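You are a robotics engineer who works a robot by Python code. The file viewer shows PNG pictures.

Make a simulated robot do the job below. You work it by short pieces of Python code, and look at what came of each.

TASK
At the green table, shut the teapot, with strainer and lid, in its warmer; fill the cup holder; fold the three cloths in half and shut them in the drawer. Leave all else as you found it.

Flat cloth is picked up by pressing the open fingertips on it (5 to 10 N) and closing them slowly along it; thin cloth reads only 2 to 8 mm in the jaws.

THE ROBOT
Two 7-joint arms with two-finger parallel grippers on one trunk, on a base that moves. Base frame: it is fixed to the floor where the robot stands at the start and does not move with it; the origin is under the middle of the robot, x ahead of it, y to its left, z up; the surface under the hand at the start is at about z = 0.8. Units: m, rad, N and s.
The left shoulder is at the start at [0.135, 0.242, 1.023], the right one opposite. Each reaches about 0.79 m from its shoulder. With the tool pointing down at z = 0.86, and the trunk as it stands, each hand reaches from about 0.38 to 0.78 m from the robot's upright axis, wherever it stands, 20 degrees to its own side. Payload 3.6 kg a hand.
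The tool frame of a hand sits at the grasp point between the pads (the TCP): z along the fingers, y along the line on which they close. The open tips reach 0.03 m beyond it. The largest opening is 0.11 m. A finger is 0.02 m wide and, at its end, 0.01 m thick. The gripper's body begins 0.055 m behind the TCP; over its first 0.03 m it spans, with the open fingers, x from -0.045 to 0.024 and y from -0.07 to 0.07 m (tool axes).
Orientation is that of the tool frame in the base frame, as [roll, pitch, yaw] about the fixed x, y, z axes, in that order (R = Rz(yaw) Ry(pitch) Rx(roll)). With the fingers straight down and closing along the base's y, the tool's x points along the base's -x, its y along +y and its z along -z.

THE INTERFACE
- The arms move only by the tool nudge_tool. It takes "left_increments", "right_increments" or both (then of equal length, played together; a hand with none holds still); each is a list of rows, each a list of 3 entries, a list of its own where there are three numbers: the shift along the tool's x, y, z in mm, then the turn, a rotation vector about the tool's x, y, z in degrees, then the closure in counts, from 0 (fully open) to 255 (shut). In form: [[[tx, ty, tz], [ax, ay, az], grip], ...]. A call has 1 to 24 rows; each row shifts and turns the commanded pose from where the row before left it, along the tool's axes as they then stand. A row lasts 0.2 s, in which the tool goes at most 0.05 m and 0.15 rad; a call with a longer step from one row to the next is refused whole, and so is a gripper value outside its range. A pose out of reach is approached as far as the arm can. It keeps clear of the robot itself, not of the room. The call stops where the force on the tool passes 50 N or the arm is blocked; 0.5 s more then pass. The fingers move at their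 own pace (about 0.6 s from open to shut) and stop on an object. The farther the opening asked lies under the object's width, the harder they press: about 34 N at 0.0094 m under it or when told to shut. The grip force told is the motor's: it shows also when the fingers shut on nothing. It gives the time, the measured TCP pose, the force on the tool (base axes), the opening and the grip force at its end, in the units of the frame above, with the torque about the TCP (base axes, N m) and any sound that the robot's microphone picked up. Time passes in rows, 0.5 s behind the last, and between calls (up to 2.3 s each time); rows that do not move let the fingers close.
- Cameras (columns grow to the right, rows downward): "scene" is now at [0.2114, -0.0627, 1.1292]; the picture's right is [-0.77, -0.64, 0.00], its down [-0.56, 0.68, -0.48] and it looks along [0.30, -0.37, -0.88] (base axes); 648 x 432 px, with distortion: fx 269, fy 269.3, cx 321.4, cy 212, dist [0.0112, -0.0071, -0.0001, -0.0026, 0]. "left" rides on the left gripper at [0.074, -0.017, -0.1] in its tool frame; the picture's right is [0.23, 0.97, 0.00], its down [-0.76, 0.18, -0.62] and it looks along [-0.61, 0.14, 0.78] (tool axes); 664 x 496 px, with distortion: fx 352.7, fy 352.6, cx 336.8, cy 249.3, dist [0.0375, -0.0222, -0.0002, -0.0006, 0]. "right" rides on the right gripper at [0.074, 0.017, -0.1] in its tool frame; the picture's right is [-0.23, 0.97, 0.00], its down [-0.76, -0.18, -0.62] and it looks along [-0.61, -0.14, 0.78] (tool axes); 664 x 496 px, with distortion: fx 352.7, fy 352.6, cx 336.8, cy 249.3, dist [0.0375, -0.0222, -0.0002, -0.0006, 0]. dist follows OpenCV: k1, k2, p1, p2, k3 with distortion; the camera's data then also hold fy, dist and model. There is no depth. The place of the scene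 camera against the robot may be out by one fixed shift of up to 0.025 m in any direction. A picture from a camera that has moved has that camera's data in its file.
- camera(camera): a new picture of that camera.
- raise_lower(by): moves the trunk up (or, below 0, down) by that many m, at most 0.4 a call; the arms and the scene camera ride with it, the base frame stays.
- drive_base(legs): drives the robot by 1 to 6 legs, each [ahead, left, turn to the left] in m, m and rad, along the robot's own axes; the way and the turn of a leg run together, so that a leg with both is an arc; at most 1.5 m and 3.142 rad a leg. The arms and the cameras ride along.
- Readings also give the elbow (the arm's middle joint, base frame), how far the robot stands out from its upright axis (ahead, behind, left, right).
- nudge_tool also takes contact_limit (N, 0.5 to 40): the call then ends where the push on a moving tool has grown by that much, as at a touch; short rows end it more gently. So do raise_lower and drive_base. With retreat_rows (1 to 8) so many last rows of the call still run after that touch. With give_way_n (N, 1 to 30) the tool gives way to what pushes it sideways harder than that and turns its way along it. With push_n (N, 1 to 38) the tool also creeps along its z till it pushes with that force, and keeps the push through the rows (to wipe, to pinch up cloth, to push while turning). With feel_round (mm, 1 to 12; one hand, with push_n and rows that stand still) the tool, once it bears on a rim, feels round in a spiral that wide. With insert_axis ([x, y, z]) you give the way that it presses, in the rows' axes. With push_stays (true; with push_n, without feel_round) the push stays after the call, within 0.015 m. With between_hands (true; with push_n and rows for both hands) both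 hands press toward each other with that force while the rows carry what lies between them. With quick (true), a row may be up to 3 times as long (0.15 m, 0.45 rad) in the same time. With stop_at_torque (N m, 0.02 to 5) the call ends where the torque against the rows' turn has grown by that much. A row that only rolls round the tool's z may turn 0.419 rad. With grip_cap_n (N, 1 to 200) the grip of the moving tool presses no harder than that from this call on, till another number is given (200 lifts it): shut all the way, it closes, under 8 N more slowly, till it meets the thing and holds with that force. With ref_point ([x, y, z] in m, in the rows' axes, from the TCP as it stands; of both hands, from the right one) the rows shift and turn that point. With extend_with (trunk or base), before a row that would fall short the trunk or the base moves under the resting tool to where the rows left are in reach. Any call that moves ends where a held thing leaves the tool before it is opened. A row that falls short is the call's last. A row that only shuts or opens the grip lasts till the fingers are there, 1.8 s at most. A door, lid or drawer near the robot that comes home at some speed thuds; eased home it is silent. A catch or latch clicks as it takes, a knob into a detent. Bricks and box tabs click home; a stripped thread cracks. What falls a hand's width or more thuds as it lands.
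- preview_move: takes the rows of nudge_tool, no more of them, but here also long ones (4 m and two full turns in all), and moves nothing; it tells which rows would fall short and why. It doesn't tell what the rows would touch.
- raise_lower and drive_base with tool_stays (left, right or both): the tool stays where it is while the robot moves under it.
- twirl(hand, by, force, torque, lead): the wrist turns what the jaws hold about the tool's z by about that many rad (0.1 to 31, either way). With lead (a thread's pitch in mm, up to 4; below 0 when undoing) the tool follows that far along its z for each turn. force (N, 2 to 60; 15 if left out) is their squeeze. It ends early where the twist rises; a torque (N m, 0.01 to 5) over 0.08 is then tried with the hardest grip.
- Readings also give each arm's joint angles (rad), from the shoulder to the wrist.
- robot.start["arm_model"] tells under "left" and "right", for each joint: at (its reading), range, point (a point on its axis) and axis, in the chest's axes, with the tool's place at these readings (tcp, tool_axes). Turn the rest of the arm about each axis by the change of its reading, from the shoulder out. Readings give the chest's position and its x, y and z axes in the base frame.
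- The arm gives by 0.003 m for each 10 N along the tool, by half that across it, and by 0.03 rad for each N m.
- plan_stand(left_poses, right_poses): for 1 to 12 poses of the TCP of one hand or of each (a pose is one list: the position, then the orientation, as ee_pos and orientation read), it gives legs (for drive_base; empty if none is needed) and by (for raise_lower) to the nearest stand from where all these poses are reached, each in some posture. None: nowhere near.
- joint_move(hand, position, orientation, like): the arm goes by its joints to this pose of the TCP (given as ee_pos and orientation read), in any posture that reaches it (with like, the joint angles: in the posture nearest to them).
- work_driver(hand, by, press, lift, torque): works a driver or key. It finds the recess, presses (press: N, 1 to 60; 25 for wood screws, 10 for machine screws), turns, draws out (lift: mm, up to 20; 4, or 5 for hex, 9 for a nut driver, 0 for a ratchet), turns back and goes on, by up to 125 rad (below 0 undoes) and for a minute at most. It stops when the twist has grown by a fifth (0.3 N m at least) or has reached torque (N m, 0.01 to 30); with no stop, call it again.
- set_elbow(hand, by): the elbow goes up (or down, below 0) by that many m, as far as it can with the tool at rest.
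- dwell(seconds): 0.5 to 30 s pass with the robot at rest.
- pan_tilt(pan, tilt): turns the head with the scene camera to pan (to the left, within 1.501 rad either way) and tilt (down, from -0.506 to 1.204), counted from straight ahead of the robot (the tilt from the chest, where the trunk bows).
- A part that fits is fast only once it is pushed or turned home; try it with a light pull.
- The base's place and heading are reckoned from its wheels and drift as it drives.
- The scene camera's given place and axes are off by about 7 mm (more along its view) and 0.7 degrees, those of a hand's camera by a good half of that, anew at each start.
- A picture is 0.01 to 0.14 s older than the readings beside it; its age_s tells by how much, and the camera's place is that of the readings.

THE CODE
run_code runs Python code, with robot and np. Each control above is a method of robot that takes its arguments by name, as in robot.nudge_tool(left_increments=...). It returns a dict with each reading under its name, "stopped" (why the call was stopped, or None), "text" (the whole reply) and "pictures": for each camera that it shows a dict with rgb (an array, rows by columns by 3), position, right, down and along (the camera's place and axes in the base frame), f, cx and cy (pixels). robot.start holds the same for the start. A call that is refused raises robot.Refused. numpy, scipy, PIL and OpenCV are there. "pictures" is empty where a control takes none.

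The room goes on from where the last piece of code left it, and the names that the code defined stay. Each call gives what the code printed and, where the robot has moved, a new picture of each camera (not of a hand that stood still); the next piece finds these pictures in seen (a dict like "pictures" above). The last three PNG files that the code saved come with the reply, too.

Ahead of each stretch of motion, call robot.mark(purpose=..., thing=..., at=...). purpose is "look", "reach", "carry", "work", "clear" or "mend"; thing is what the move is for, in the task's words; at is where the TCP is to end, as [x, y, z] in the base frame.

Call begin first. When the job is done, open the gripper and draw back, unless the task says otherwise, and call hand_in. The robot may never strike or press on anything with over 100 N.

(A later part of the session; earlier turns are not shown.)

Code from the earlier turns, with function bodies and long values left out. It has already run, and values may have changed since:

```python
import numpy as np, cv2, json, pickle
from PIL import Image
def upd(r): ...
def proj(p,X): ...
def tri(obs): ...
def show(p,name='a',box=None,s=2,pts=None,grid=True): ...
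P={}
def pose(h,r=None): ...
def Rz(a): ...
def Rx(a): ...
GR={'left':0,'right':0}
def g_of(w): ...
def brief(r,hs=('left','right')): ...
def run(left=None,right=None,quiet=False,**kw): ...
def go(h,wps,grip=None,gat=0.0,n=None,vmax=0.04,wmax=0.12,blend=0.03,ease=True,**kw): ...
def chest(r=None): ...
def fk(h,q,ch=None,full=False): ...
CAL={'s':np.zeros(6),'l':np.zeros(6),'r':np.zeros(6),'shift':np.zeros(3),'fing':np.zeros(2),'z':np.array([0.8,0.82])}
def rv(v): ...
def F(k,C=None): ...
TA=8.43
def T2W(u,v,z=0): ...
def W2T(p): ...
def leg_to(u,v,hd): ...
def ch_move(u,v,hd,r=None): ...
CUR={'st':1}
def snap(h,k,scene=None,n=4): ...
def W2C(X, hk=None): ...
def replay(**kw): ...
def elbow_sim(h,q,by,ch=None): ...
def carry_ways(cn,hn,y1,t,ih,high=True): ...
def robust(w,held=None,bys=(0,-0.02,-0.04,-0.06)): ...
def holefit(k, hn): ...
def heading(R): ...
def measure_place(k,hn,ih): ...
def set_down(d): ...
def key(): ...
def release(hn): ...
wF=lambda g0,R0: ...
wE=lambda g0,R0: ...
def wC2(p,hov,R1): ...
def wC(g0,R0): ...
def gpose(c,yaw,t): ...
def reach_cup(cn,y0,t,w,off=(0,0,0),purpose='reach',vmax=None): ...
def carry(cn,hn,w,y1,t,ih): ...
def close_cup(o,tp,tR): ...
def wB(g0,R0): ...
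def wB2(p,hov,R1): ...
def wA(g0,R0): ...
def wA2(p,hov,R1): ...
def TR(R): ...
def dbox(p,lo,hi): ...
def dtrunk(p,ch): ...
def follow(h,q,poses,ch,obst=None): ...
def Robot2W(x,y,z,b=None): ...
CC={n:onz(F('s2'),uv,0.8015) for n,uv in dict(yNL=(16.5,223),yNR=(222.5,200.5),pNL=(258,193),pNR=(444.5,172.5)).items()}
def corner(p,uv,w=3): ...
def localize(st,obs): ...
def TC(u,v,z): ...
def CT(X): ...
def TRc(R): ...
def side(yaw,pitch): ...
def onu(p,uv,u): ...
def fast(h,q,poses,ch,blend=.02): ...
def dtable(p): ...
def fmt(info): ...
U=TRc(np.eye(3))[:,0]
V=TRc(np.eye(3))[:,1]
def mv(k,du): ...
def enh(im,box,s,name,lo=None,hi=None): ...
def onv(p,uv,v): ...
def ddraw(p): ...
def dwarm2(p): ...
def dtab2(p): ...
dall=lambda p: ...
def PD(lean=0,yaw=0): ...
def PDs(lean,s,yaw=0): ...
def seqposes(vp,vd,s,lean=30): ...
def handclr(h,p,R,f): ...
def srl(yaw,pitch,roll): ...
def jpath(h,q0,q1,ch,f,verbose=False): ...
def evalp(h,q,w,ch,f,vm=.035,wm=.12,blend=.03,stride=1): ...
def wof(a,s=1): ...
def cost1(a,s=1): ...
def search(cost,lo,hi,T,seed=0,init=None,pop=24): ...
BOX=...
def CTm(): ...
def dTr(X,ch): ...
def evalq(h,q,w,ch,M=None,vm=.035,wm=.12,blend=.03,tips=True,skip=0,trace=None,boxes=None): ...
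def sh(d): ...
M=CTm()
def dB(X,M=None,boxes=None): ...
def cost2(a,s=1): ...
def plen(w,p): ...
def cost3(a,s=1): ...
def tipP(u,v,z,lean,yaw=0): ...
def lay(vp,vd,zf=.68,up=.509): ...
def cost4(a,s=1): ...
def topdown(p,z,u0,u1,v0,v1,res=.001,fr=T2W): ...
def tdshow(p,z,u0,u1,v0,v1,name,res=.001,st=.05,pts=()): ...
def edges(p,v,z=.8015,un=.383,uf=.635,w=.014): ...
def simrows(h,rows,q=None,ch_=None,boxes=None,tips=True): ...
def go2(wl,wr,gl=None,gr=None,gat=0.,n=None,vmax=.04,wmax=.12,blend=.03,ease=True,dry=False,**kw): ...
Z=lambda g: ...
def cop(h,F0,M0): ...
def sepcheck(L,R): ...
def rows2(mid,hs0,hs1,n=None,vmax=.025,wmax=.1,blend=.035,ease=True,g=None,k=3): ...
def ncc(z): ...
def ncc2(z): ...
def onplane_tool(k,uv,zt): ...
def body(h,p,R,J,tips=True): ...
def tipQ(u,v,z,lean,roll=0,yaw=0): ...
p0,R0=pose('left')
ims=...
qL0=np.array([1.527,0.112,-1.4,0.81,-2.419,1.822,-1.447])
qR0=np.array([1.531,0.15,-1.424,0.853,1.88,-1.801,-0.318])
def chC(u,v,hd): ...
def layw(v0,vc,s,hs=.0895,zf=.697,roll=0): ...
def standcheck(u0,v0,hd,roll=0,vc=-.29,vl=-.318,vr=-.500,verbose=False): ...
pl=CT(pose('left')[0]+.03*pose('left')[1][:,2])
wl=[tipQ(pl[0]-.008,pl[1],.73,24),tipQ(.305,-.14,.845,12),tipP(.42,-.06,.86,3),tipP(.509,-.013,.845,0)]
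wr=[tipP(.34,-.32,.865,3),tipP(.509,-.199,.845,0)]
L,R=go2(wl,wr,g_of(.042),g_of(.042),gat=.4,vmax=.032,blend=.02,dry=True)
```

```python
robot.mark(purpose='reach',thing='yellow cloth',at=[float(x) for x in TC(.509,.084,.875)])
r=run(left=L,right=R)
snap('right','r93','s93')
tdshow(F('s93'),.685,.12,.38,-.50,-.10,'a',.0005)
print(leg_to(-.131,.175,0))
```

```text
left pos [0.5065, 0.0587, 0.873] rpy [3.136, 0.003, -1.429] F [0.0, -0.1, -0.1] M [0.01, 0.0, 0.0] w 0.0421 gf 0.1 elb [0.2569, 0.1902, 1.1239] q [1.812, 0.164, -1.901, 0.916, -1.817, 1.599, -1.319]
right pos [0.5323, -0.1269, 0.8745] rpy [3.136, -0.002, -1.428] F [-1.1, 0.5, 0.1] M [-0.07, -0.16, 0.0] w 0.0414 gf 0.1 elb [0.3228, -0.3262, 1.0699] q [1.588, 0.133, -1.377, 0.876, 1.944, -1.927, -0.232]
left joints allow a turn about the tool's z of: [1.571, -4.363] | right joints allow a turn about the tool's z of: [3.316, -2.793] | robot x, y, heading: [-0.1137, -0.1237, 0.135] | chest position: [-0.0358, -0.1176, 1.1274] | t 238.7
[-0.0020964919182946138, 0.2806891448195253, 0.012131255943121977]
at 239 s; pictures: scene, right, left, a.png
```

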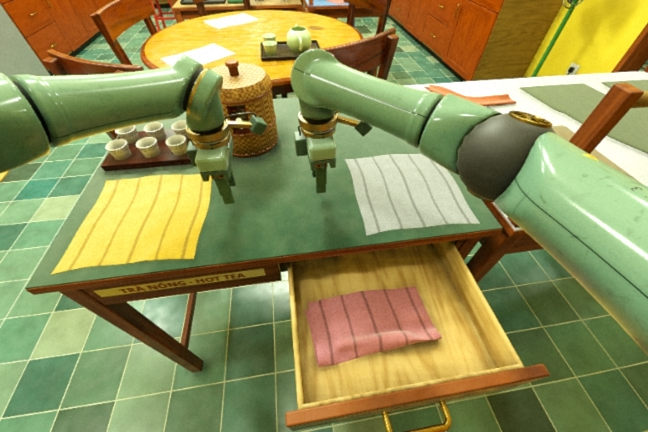

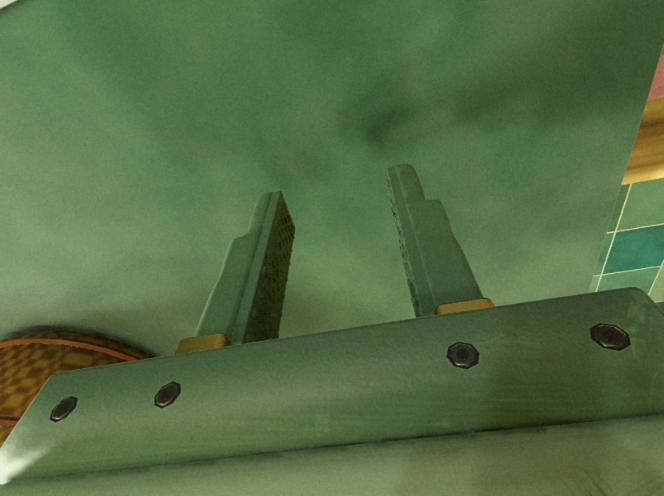

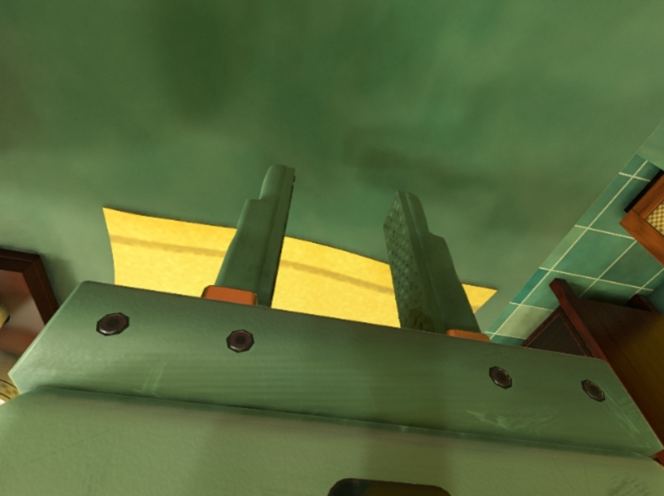

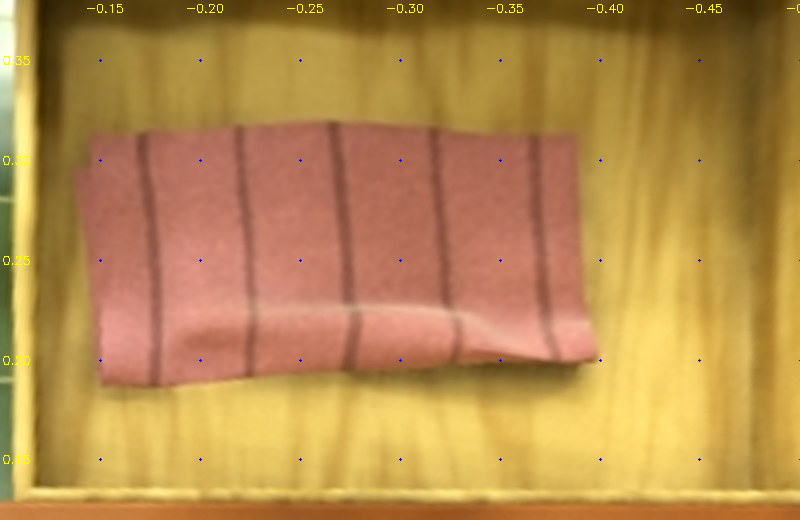

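```python
r=upd(robot.drive_base(legs=[[0,0.283,0]]));brief(r)
CUR['st']=3;CAL['st_3']=CAL['st_2'].copy()
snap('right','r94','s94');snap('left','l94')
print(CC.keys())
show(P['s94'],'a',s=2,pts=proj(F('s94'),np.array(list(CC.values()))))
```

```text
left pos [0.469, 0.338, 0.8735] rpy [3.138, 0.007, -1.428] F [0.3, -0.3, -0.3] M [0.03, 0.03, -0.01] w 0.0421 gf 0.1 elb [0.2189, 0.4699, 1.125] q [1.813, 0.162, -1.902, 0.916, -1.819, 1.602, -1.318]
right pos [0.4948, 0.1528, 0.8746] rpy [3.138, -0.002, -1.426] F [-0.3, 0.1, -0.6] M [-0.03, -0.06, 0.0] w 0.0414 gf 0.1 elb [0.2849, -0.046, 1.07] q [1.59, 0.134, -1.377, 0.876, 1.944, -1.927, -0.232]
robot x, y, heading: [-0.1463, 0.1504, 0.136] | chest position: [-0.0734, 0.1614, 1.1274] | t 240.7
dict_keys(['yNL', 'yNR', 'pNL', 'pNR', 'yFL', 'yFR', 'pFL', 'pFR', 'gFL', 'gFR', 'gNL', 'gNR', 'hFL', 'hFR', 'hBR', 'tNR'])
at 241 s; pictures: scene, right, left, a.png
```

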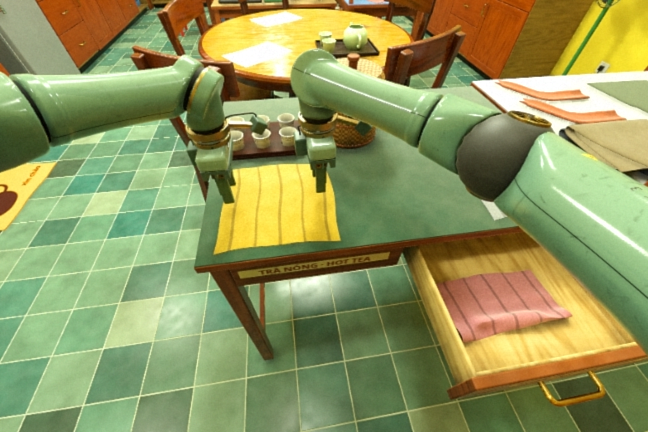

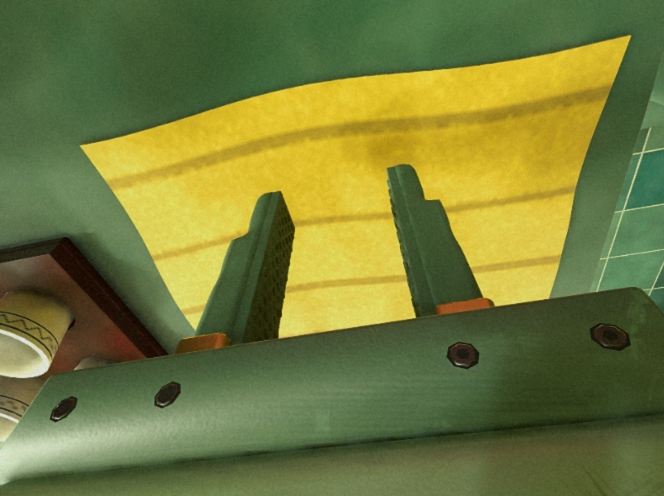

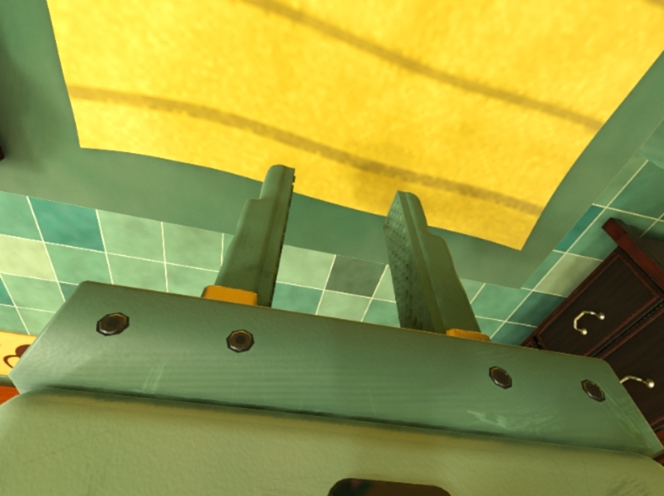

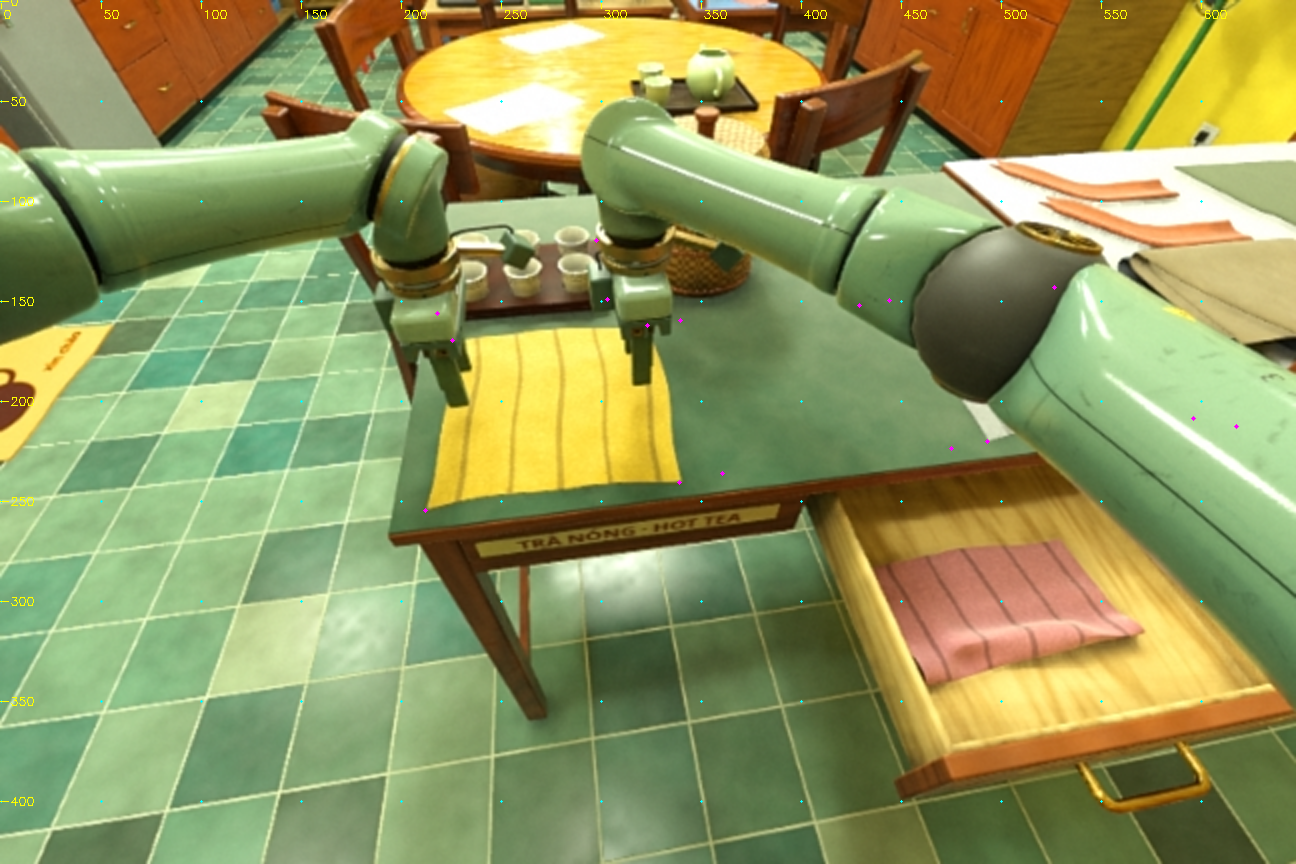

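```python
def sideedge(p,u,vc,s,z=.8015,w=.02,chn=0):
    im,us,vs=topdown(p,z,u-.004,u+.004,vc-w,vc+w,.0005);g=im.astype(float)[:,:,chn].mean(0);d=np.gradient(cv2.GaussianBlur(g[:,None],(0,0),2)[:,0])
    x=np.maximum(0,d*s);x=np.where(x>x.max()*.5,x,0);return (x*vs).sum()/x.sum()
mids={}
for k,v,h in(('r94',.084,'right'),('l94',.27,'left')):
    e=edges(F(k),v);mids[h]=np.mean(e);print(k,np.round(e,4),'mid %.4f len %.4f'%(np.mean(e),e[1]-e[0]),CT(pose(h)[0]).round(4))
print(sideedge(F('r94'),.51,.05,-1),sideedge(F('l94'),.48,.305,1))
a=tdshow(F('r94'),.8015,.35,.67,0,.22,None,.0005,pts=[CT(pose('right')[0])[:2]]);b=tdshow(F('l94'),.8015,.35,.67,.15,.37,None,.0005,pts=[CT(pose('left')[0])[:2]])
Image.fromarray(np.hstack([b,a])).save('a.png')
```

```text
r94 [0.3862 0.6332] mid 0.5097 len 0.2470 [0.5108 0.0834 0.8746]
l94 [0.3883 0.6371] mid 0.5127 len 0.2488 [0.5111 0.2704 0.8735]
0.04795854573710337 0.30125857541966855
at 241 s; pictures: a.png
```

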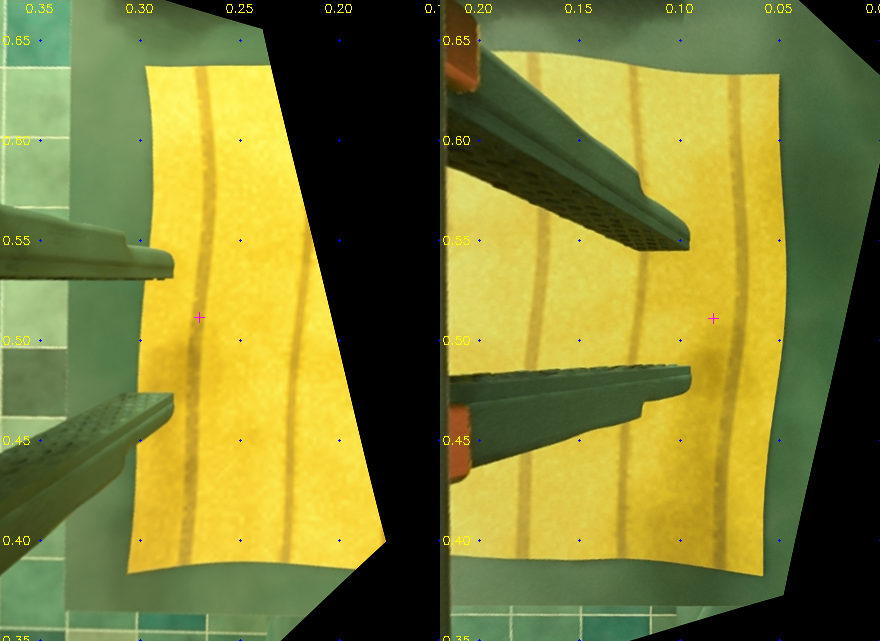

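```python
PL=TC(.5133,.268,.836);PR=TC(.5095,.081,.836)
robot.mark(purpose='reach',thing='yellow cloth',at=[float(x) for x in PR])
r=go2([(PL,PD()@Rx(-.35))],[(PR,PD())],n=5,quiet=True)
F0={h:np.array(r[h+'_contact_force']) for h in('left','right')};M0={h:np.array(r[h+'_moment']) for h in('left','right')};print(F0,M0)
robot.mark(purpose='work',thing='yellow cloth',at=[float(x) for x in PR-[0,0,.004]])
r=run(left=[Z(GR['left'])]*6,right=[Z(GR['right'])]*6,push_n=8)
print([cop(h,F0[h],M0[h]) for h in F0])
```

```text
{'left': array([ 0. , -0.2, -0.1]), 'right': array([-0.6,  0.2, -0.1])} {'left': array([0.04, 0.  , 0.  ]), 'right': array([-0.04, -0.09, -0.01])}
left pos [0.4711, 0.3359, 0.8343] rpy [3.136, -0.002, -1.426] F [-1.6, 0.2, 8.1] M [0.1, 0.0, 0.0] w 0.042 gf 0.0 elb [0.2199, 0.4569, 1.0978] q [1.728, 0.122, -1.902, 0.827, -1.82, 1.539, -1.332]
right pos [0.4932, 0.1511, 0.8318] rpy [3.142, -0.001, -1.431] F [-0.5, -0.4, 6.9] M [-0.11, -0.01, 0.08] w 0.0414 gf 0.1 elb [0.2798, -0.0421, 1.0481] q [1.515, 0.117, -1.379, 0.829, 1.847, -1.829, -0.302]
left joints allow a turn about the tool's z of: [1.571, -4.363] | right joints allow a turn about the tool's z of: [3.316, -2.618] | robot x, y, heading: [-0.1462, 0.1499, 0.136] | chest position: [-0.075, 0.1615, 1.1274] | t 243.5
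[(array([0.0066, 0.005 ]), array([-1.5,  0.6,  8.2])), (array([-0.0128, -0.0057]), array([ 0. , -0.6,  7. ]))]
at 244 s; pictures: scene, right, left
```

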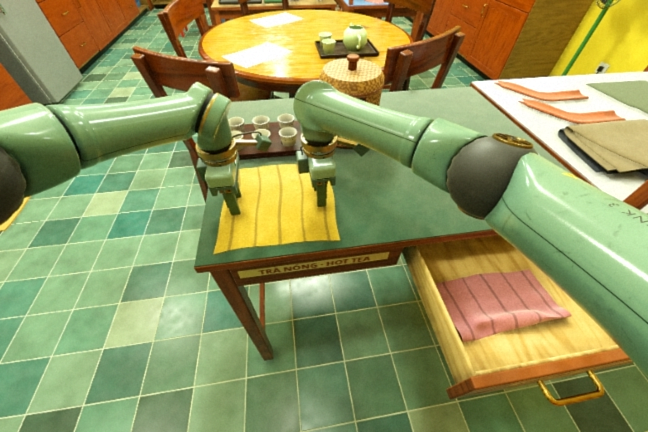

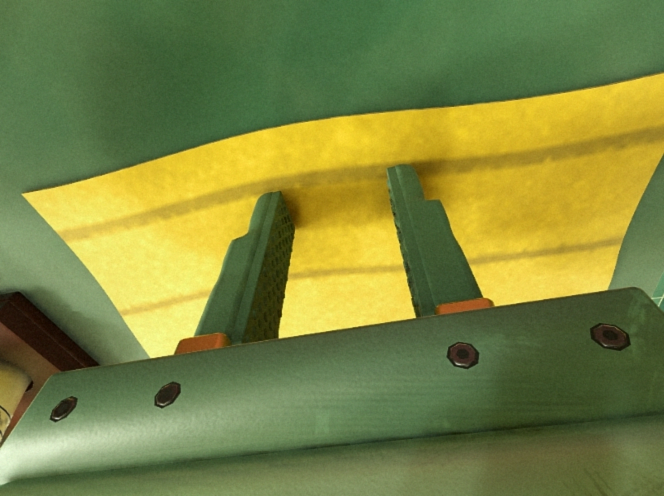

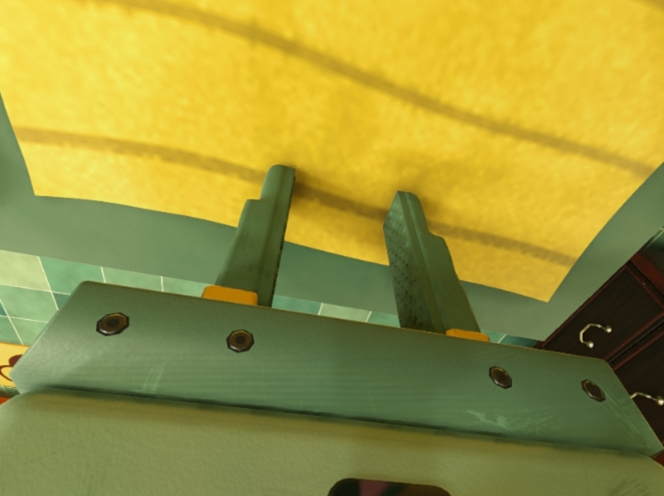

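```python
gs=np.linspace(GR['left'],255,12)[1:].round().astype(int)
L=[[[0,0,0],[.02 if i<4 else 0,0,0],int(g)] for i,g in enumerate(gs)]+[Z(255)];R=[[[0,0,0],[-.04 if i<4 else 0,0,0],int(g)] for i,g in enumerate(gs)]+[Z(255)]
r=run(left=L,right=R,push_n=8)
snap('right','r95','s95');snap('left','l95')
a=tdshow(F('r95'),.803,.35,.67,0,.22,None,.0005,pts=[CT(pose('right')[0])[:2]]);b=tdshow(F('l95'),.803,.35,.67,.15,.37,None,.0005,pts=[CT(pose('left')[0])[:2]])
Image.fromarray(np.hstack([b,a])).save('a.png')
show(P['s95'],'b',box=(195,130,375,270),s=6)
```

```text
left pos [0.4713, 0.3358, 0.8343] rpy [-3.141, 0.0, -1.433] F [-0.3, -0.5, 8.2] M [0.06, 0.03, 0.0] w 0.0022 gf 34.0 elb [0.2201, 0.4571, 1.0991] q [1.73, 0.124, -1.904, 0.833, -1.824, 1.534, -1.33]
right pos [0.4929, 0.151, 0.8317] rpy [-3.142, 0.004, -1.429] F [-0.9, 1.1, 8.4] M [-0.07, -0.05, -0.02] w 0.0022 gf 34.3 elb [0.2801, -0.0429, 1.0469] q [1.513, 0.122, -1.375, 0.836, 1.845, -1.827, -0.304]
left joints allow a turn about the tool's z of: [1.571, -4.363] | right joints allow a turn about the tool's z of: [3.316, -2.618] | robot x, y, heading: [-0.1463, 0.15, 0.136] | chest position: [-0.075, 0.1616, 1.1275] | t 248.3
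at 248 s; pictures: scene, right, left, a.png, b.png
```

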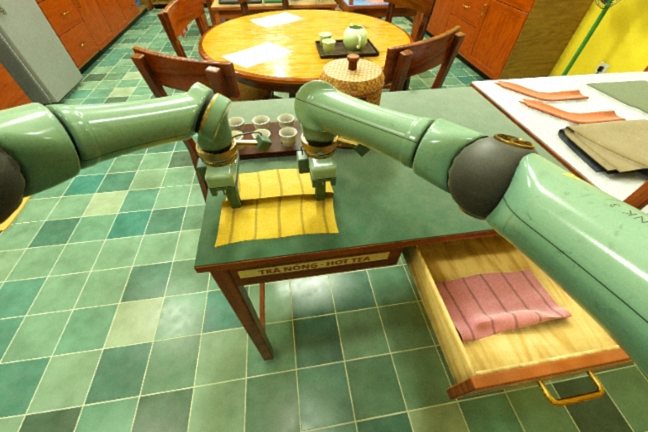

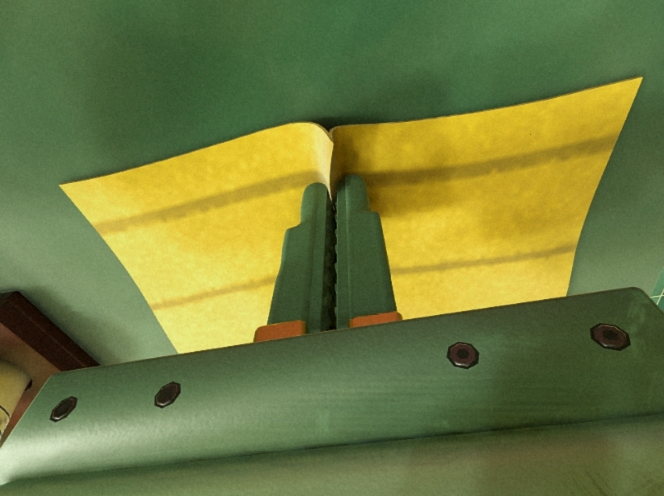

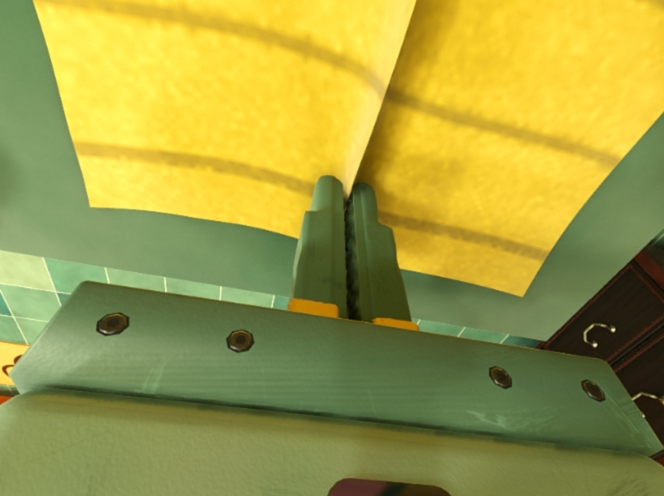

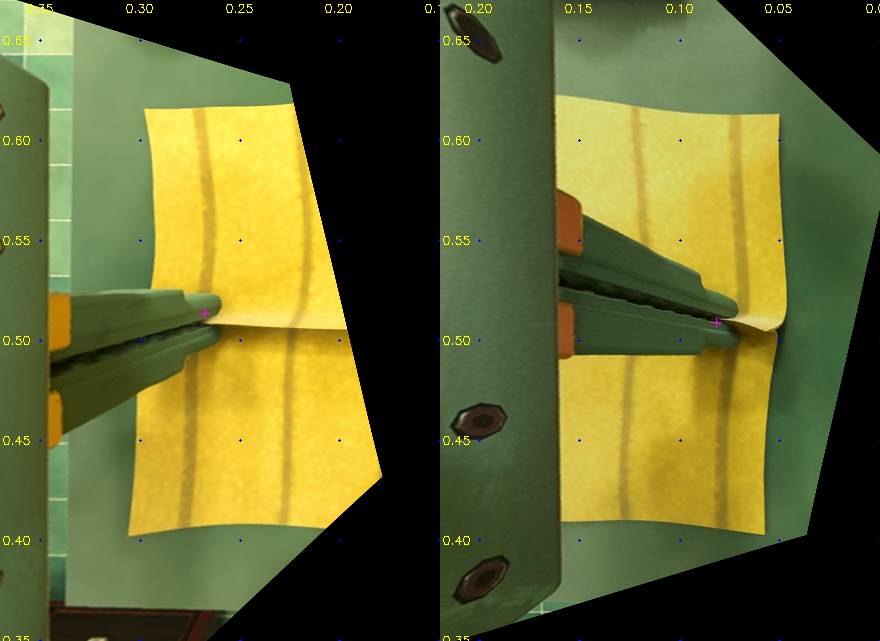

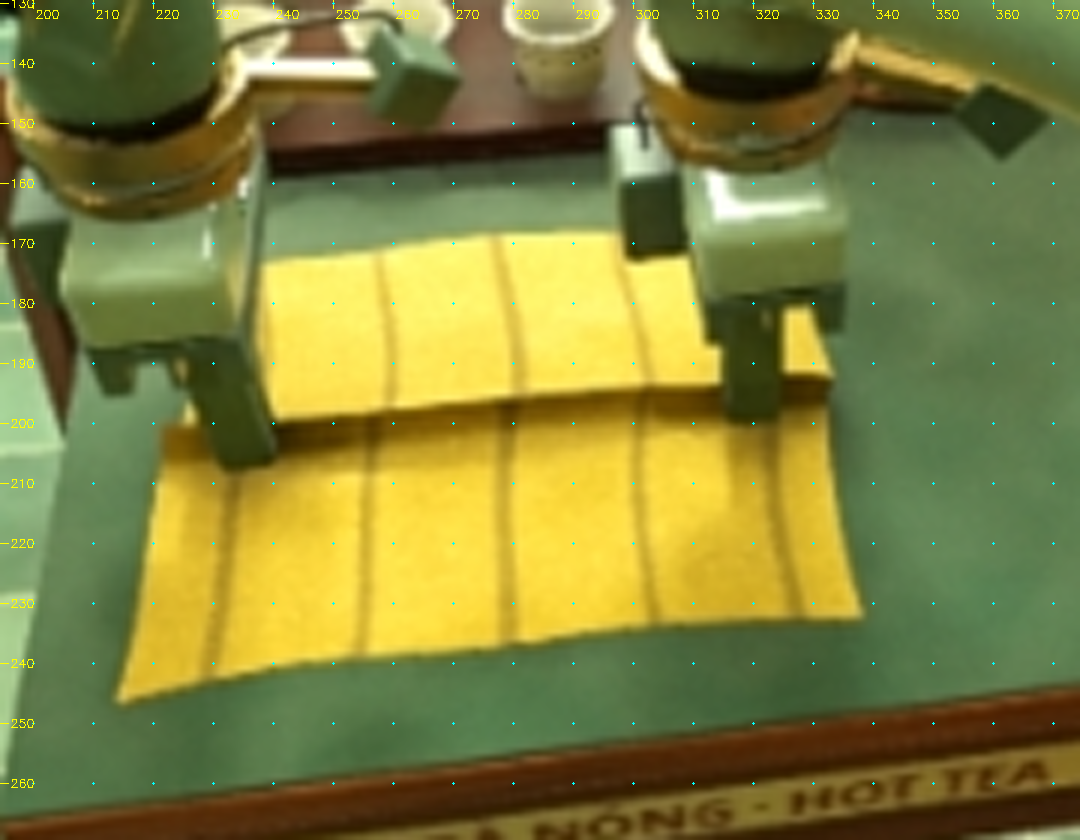

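```python
def ch_move(u,v,hd,r=None):
    c,C=chest(r);th=np.arctan2(-C[0,1],C[1,1]);Q0=Rz(-np.degrees(th));Q=Rz(TA+hd);return T2W(u,v)+Q@np.array([.0755,0,c[2]]),Q@Q0@C
def standnow():
    c,C=chest();f=np.cross(C[:,1],[0,0,1]);b=CT(c-.0755*f);g=CT(c+f)-CT(c);return b[0],b[1],np.degrees(np.arctan2(g[1],g[0]))
def relnow(w,st):
    c1,C1=chC(*st);c0,C0=chest();Q=C0@C1.T;return (c0+Q@(w[0]-c1),Q@w[1])
def leg2(u,v,hd):
    u0,v0,h0=standnow();th=np.radians(hd-h0);d=Rz(-h0)@np.array([u-u0,v-v0,0]);k=1 if abs(th)<1e-4 else (th/2)/np.sin(th/2)
    w=k*Rz(-np.degrees(th/2))@d;return [float(w[0]),float(w[1]),float(th)]
SG=(-.132,-.222,-9);vc=-.283;hs=.091
print(standnow(),leg2(*SG))
wend=relnow(tipP(.345,vc,.935,0),SG);print(CT(wend[0]))
L,R=rows2([tipP(.51,.1745,.90,0),tipP(.49,.1745,.935,0),wend],None,hs,vmax=.02,blend=.025,k=6)
ok=True
for h,rows in(('left',L),('right',R)):
    s=simrows(h,rows,tips=False);print(h,len(rows),'err %.4f m %.2f'%(max(x[1] for x in s),min(x[3] for x in s)),min(x[2] for x in s),s[-1][0].round(2));ok&=max(x[1] for x in s)<.002
    q=s[-1][0];c=chC(*SG)
    for w in layw(0,vc,1 if h=='left' else -1)[3:]:
        d=evalq(h,q,[w],c,M,tips=False,vm=.015);q=d['q'];print('   ',sh(d))
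print(sepcheck(L,R))
```

```text
(np.float64(-0.12768637587507853), np.float64(0.17203963906524167), np.float64(-0.20881438596942856)) [0.027358893503792576, -0.39350011912056043, -0.15343513411879287]
[0.3531 0.1847 0.965 ]
left 16 err 0.0001 m 0.53 0.09605915986484148 [ 2.07  0.52 -1.82  1.9  -1.87  1.68 -0.6 ]
    ok=1.0 n=9.0 m=0.578 L=0.029 tot=0.25 obst=0.094 who=(8, 16, 6) trunk=0.206 q=[ 1.82  0.49 -1.93  1.92 -2.08  1.47 -0.4 ] err=0.0 elb=[0.3  0.08 1.13]
    ok=1.0 n=4.0 m=0.476 L=0.045 tot=0.178 obst=0.066 who=(3, 22, 6) trunk=0.193 q=[ 1.75  0.48 -1.97  2.04 -2.21  1.44 -0.22] err=0.0 elb=[0.3  0.07 1.1 ]
    ok=1.0 n=5.0 m=0.402 L=0.044 tot=0.211 obst=0.061 who=(4, 20, 0) trunk=0.159 q=[ 1.62  0.42 -2.05  2.11 -2.4   1.42 -0.01] err=0.0 elb=[0.3  0.06 1.06]
    ok=1.0 n=3.0 m=0.353 L=0.035 tot=0.104 obst=0.024 who=(2, 20, 0) trunk=0.135 q=[ 1.55  0.39 -2.09  2.12 -2.51  1.41  0.08] err=0.0 elb=[0.3  0.05 1.04]
    ok=1.0 n=3.0 m=0.295 L=0.033 tot=0.096 obst=0.032 who=(0, 20, 0) trunk=0.123 q=[ 1.61  0.4  -2.06  2.22 -2.47  1.48  0.1 ] err=0.0 elb=[0.3  0.05 1.06]
    ok=1.0 n=12.0 m=0.295 L=0.043 tot=0.501 obst=0.066 who=(0, 20, 0) trunk=0.129 q=[ 1.94  0.52 -1.86  2.06 -2.01  1.57 -0.37] err=0.0 elb=[0.3  0.09 1.16]
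right 16 err 0.0001 m 0.53 0.09326424410385126 [ 1.74  0.42 -1.43  1.73  2.28 -2.11  0.3 ]
    ok=1.0 n=9.0 m=0.624 L=0.042 tot=0.376 obst=0.077 who=(0, 7, 9) trunk=0.224 q=[ 1.44  0.44 -1.45  1.77  1.9  -1.95  0.22] err=0.0 elb=[ 0.18 -0.62  1.03]
    ok=1.0 n=4.0 m=0.593 L=0.04 tot=0.15 obst=0.066 who=(3, 16, 6) trunk=0.209 q=[ 1.35  0.49 -1.5   1.92  1.8  -1.91  0.3 ] err=0.0 elb=[ 0.16 -0.64  1.01]
    ok=1.0 n=5.0 m=0.474 L=0.041 tot=0.195 obst=0.061 who=(4, 26, 0) trunk=0.177 q=[ 1.21  0.54 -1.57  2.04  1.6  -1.86  0.37] err=0.0 elb=[ 0.14 -0.65  0.97]
    ok=1.0 n=3.0 m=0.439 L=0.037 tot=0.108 obst=0.024 who=(2, 26, 0) trunk=0.159 q=[ 1.14  0.56 -1.61  2.07  1.49 -1.83  0.39] err=0.0 elb=[ 0.12 -0.65  0.96]
    ok=1.0 n=3.0 m=0.337 L=0.037 tot=0.108 obst=0.032 who=(0, 20, 0) trunk=0.148 q=[ 1.22  0.57 -1.6   2.18  1.6  -1.9   0.49] err=0.0 elb=[ 0.13 -0.66  0.98]
    ok=1.0 n=12.0 m=0.346 L=0.047 tot=0.493 obst=0.066 who=(0, 26, 0) trunk=0.154 q=[ 1.58  0.48 -1.45  1.92  2.09 -2.03  0.37] err=0.0 elb=[ 0.19 -0.64  1.07]
[0.1853 0.1846 0.184  0.1833 0.1826 0.182  0.182  0.182  0.182  0.182  0.182  0.182  0.182  0.182  0.182  0.182 ]
at 248 s; pictures: none, as the robot has not moved
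```

```python
robot.mark(purpose='work',thing='yellow cloth',at=[float(x) for x in wend[0]+wend[1][:,0]*hs])
r=run(left=L,right=R)
snap('right','r96','s96');snap('left','l96')
show(P['s96'],'a',box=(170,120,430,330),s=4.5)
```

```text
left pos [0.2989, 0.3188, 0.9613] rpy [3.136, 0.002, -1.278] F [0.0, 0.0, -0.2] M [0.0, 0.0, -0.04] w 0.0022 gf 34.6 elb [0.1659, 0.572, 1.1962] q [2.059, 0.525, -1.819, 1.899, -1.874, 1.677, -0.597]
right pos [0.3516, 0.1452, 0.9608] rpy [3.14, -0.002, -1.281] F [-0.1, 0.1, 0.0] M [-0.01, -0.02, -0.03] w 0.0022 gf 34.2 elb [0.286, -0.1339, 1.1171] q [1.742, 0.419, -1.438, 1.728, 2.269, -2.091, 0.293]
left joints allow a turn about the tool's z of: [2.443, -4.189] | right joints allow a turn about the tool's z of: [3.491, -3.665] | robot x, y, heading: [-0.1463, 0.1499, 0.136] | chest position: [-0.0737, 0.1619, 1.1275] | t 252.6
at 253 s; pictures: scene, right, left, a.png
```

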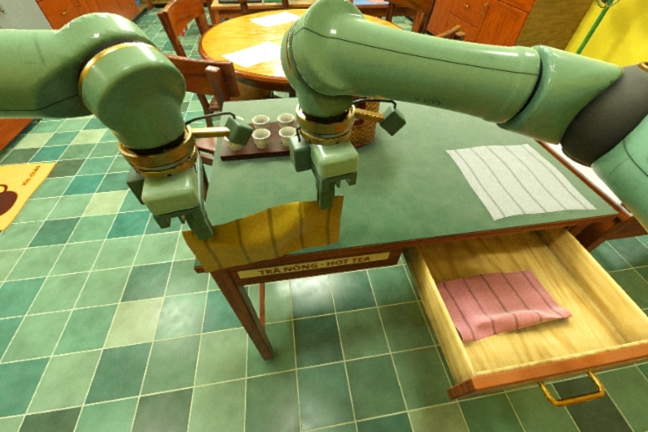

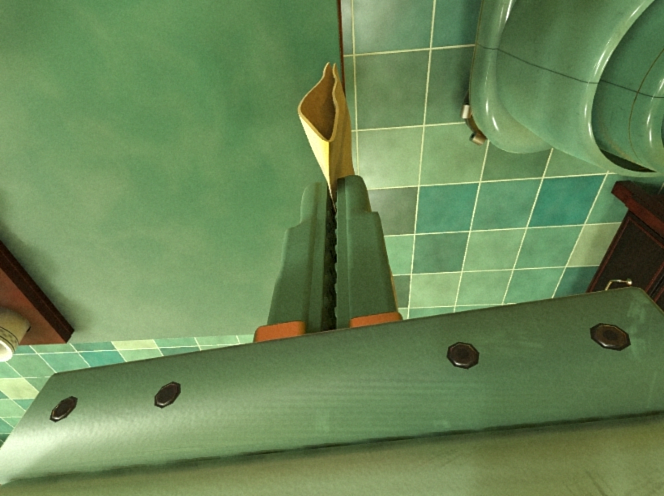

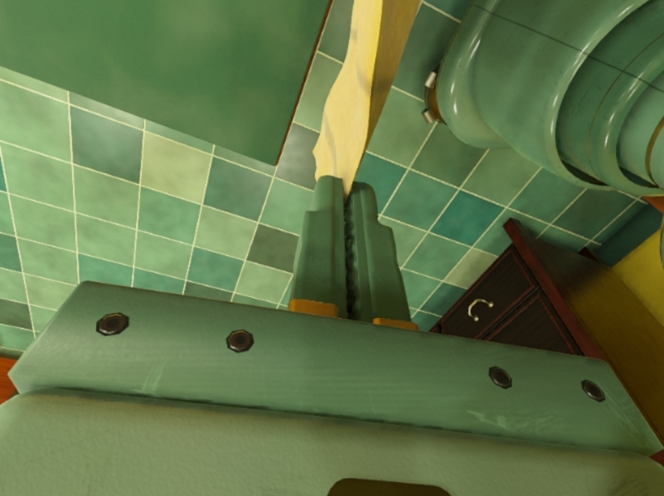

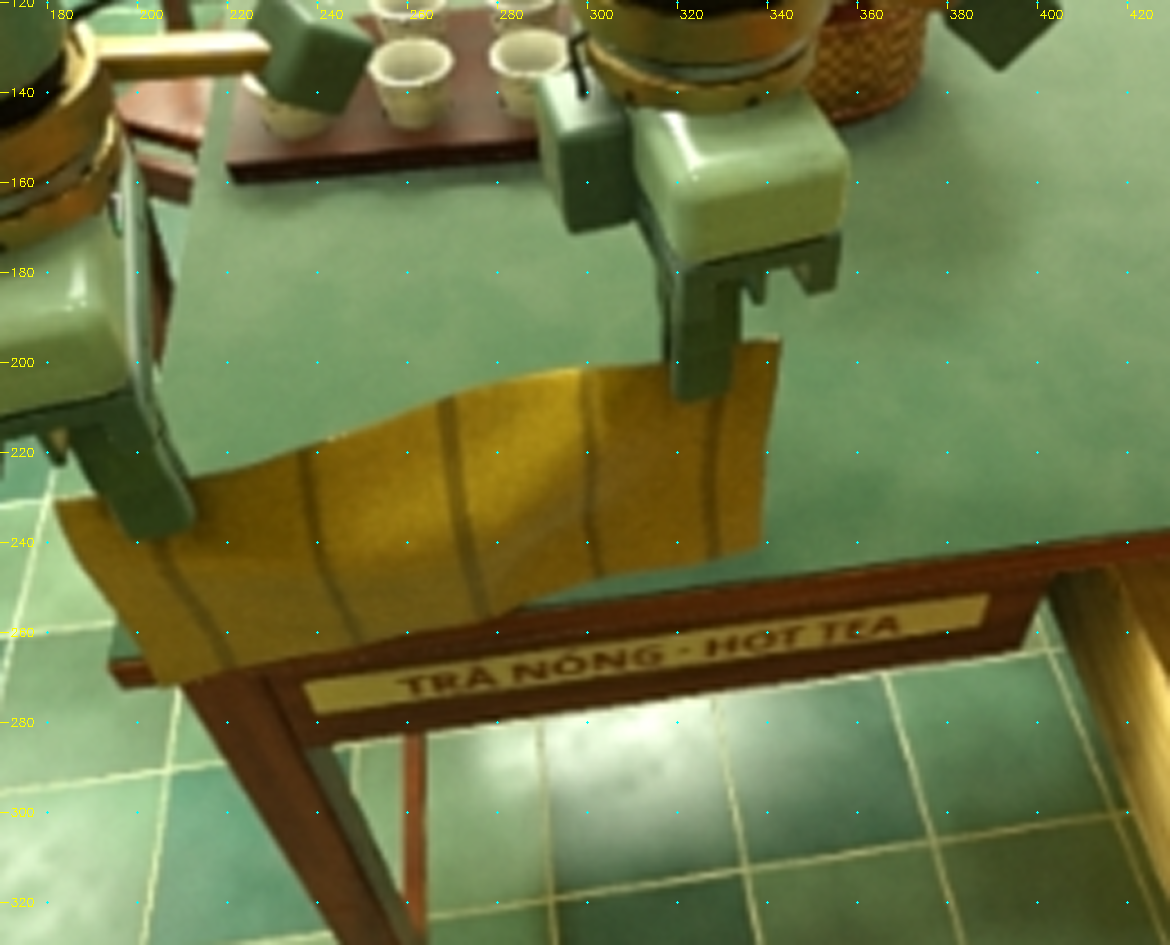

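```python
a=P['r96']['rgb'][0:200,440:664];b=P['l96']['rgb'][0:200,440:664]
show(P['r96'],'a',box=(440,0,664,200),s=4);show(P['l96'],'b',box=(440,0,664,200),s=4)
c,C=chest();u0,v0,h0=standnow()
for k in('r96','l96'):
    for uv in {'r96':[(540,66),(597,87),(633,98)],'l96':[(530,27),(588,52),(633,71)]}[k]:
        X=onv(F(k),uv,v0);print(k,uv,'ahead %.3f z %.3f'%(X[0]-u0,X[2]))
    print(W2T(F(k)['position']))
```

```text
r96 (540, 66) ahead 0.178 z 0.429
r96 (597, 87) ahead 0.161 z 0.559
r96 (633, 98) ahead 0.148 z 0.611
[0.3616 0.0211 1.0567]
l96 (530, 27) ahead 0.235 z 0.524
l96 (588, 52) ahead 0.202 z 0.614
l96 (633, 71) ahead 0.186 z 0.674
[0.3705 0.2043 1.0617]
at 253 s; pictures: a.png, b.png
```

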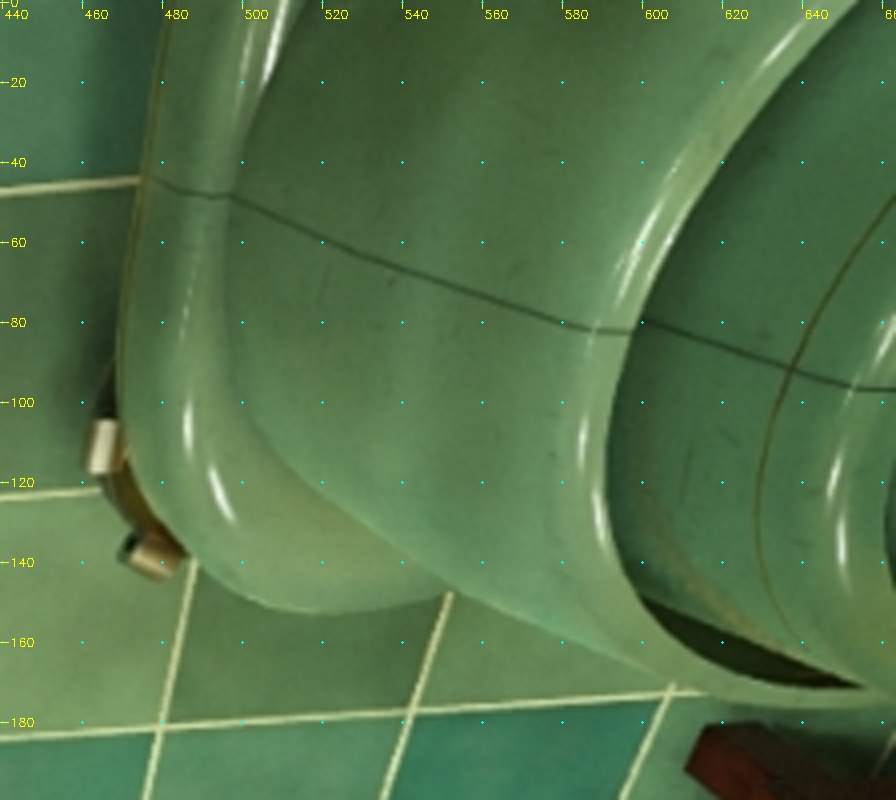

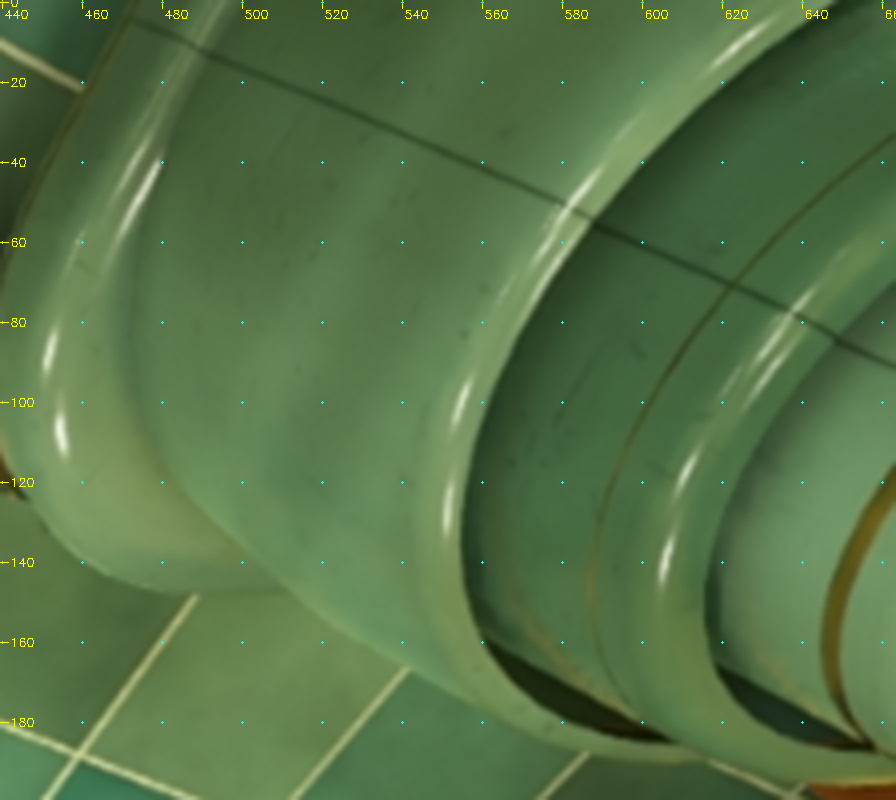

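```python
for n,a,b in(('base edge',(475,43.5),(473,4.5)),('step1 outer',(588,82),(580.5,52.5)),('step1 inner',(598.5,82.3),(588.5,56)),('line',(637.5,92),(622,71)),('step2',(653,96),(637.5,78))):
    X,res=tri([(F('r96'),a),(F('l96'),b)]);X=W2T(X);print(n,'ahead %.3f side %.3f z %.3f'%(X[0]-u0,X[1]-v0,X[2]),res)
```

```text
base edge ahead 0.223 side -0.005 z 0.235 [array([0.3, 0. ]), array([-0.3, -0.2])]
step1 outer ahead 0.162 side -0.001 z 0.539 [array([0.5, 0. ]), array([-0.4, -0.2])]
step1 inner ahead 0.152 side -0.002 z 0.545 [array([0.1, 0. ]), array([-0.1, -0. ])]
line ahead 0.134 side -0.002 z 0.595 [array([-0.5, -0.1]), array([0.4, 0.2])]
step2 ahead 0.127 side -0.002 z 0.614 [array([0.6, 0.1]), array([-0.5, -0.3])]
at 253 s; pictures: none, as the robot has not moved
```

```python
lg=leg2(*SG);print(lg)
robot.mark(purpose='carry',thing='yellow cloth',at=[float(x) for x in tipP(.198,vc-hs,.702,0)[0]])
r=upd(robot.drive_base(legs=[lg]));brief(r)
CUR['st']=4;CAL['st_4']=CAL['st_2'].copy()
snap('right','r97','s97');snap('left','l97')
print(standnow())
show(P['s97'],'a',s=2,pts=proj(F('s97'),np.array([CC[k] for k in('gFL','gFR','gNL','gNR','hFL','hFR','hBR','tNR')]+[T2W(.1055,-.0935,.77),T2W(.1055,-.501,.77)])))
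```

```text
[0.026041995307224005, -0.39372209967864574, -0.15343513411879284]
left pos [0.3661, -0.1489, 0.9613] rpy [3.136, 0.002, -1.429] F [0.1, -0.2, -0.5] M [0.02, 0.02, 0.01] w 0.0022 gf 34.3 elb [0.2738, 0.122, 1.1959] q [2.059, 0.525, -1.819, 1.901, -1.874, 1.677, -0.595]
right pos [0.3923, -0.3285, 0.9608] rpy [3.14, 0.0, -1.431] F [-0.1, 0.2, -0.4] M [-0.04, -0.03, 0.01] w 0.0022 gf 34.2 elb [0.284, -0.5938, 1.1169] q [1.742, 0.419, -1.438, 1.728, 2.269, -2.091, 0.291]
robot x, y, heading: [-0.0999, -0.2473, -0.017] | chest position: [-0.0256, -0.2472, 1.1275] | t 255.7
(np.float64(-0.1349641746433759), np.float64(-0.22816232638806314), np.float64(-8.964940456001093))
at 257 s; pictures: scene, right, left, a.png
```

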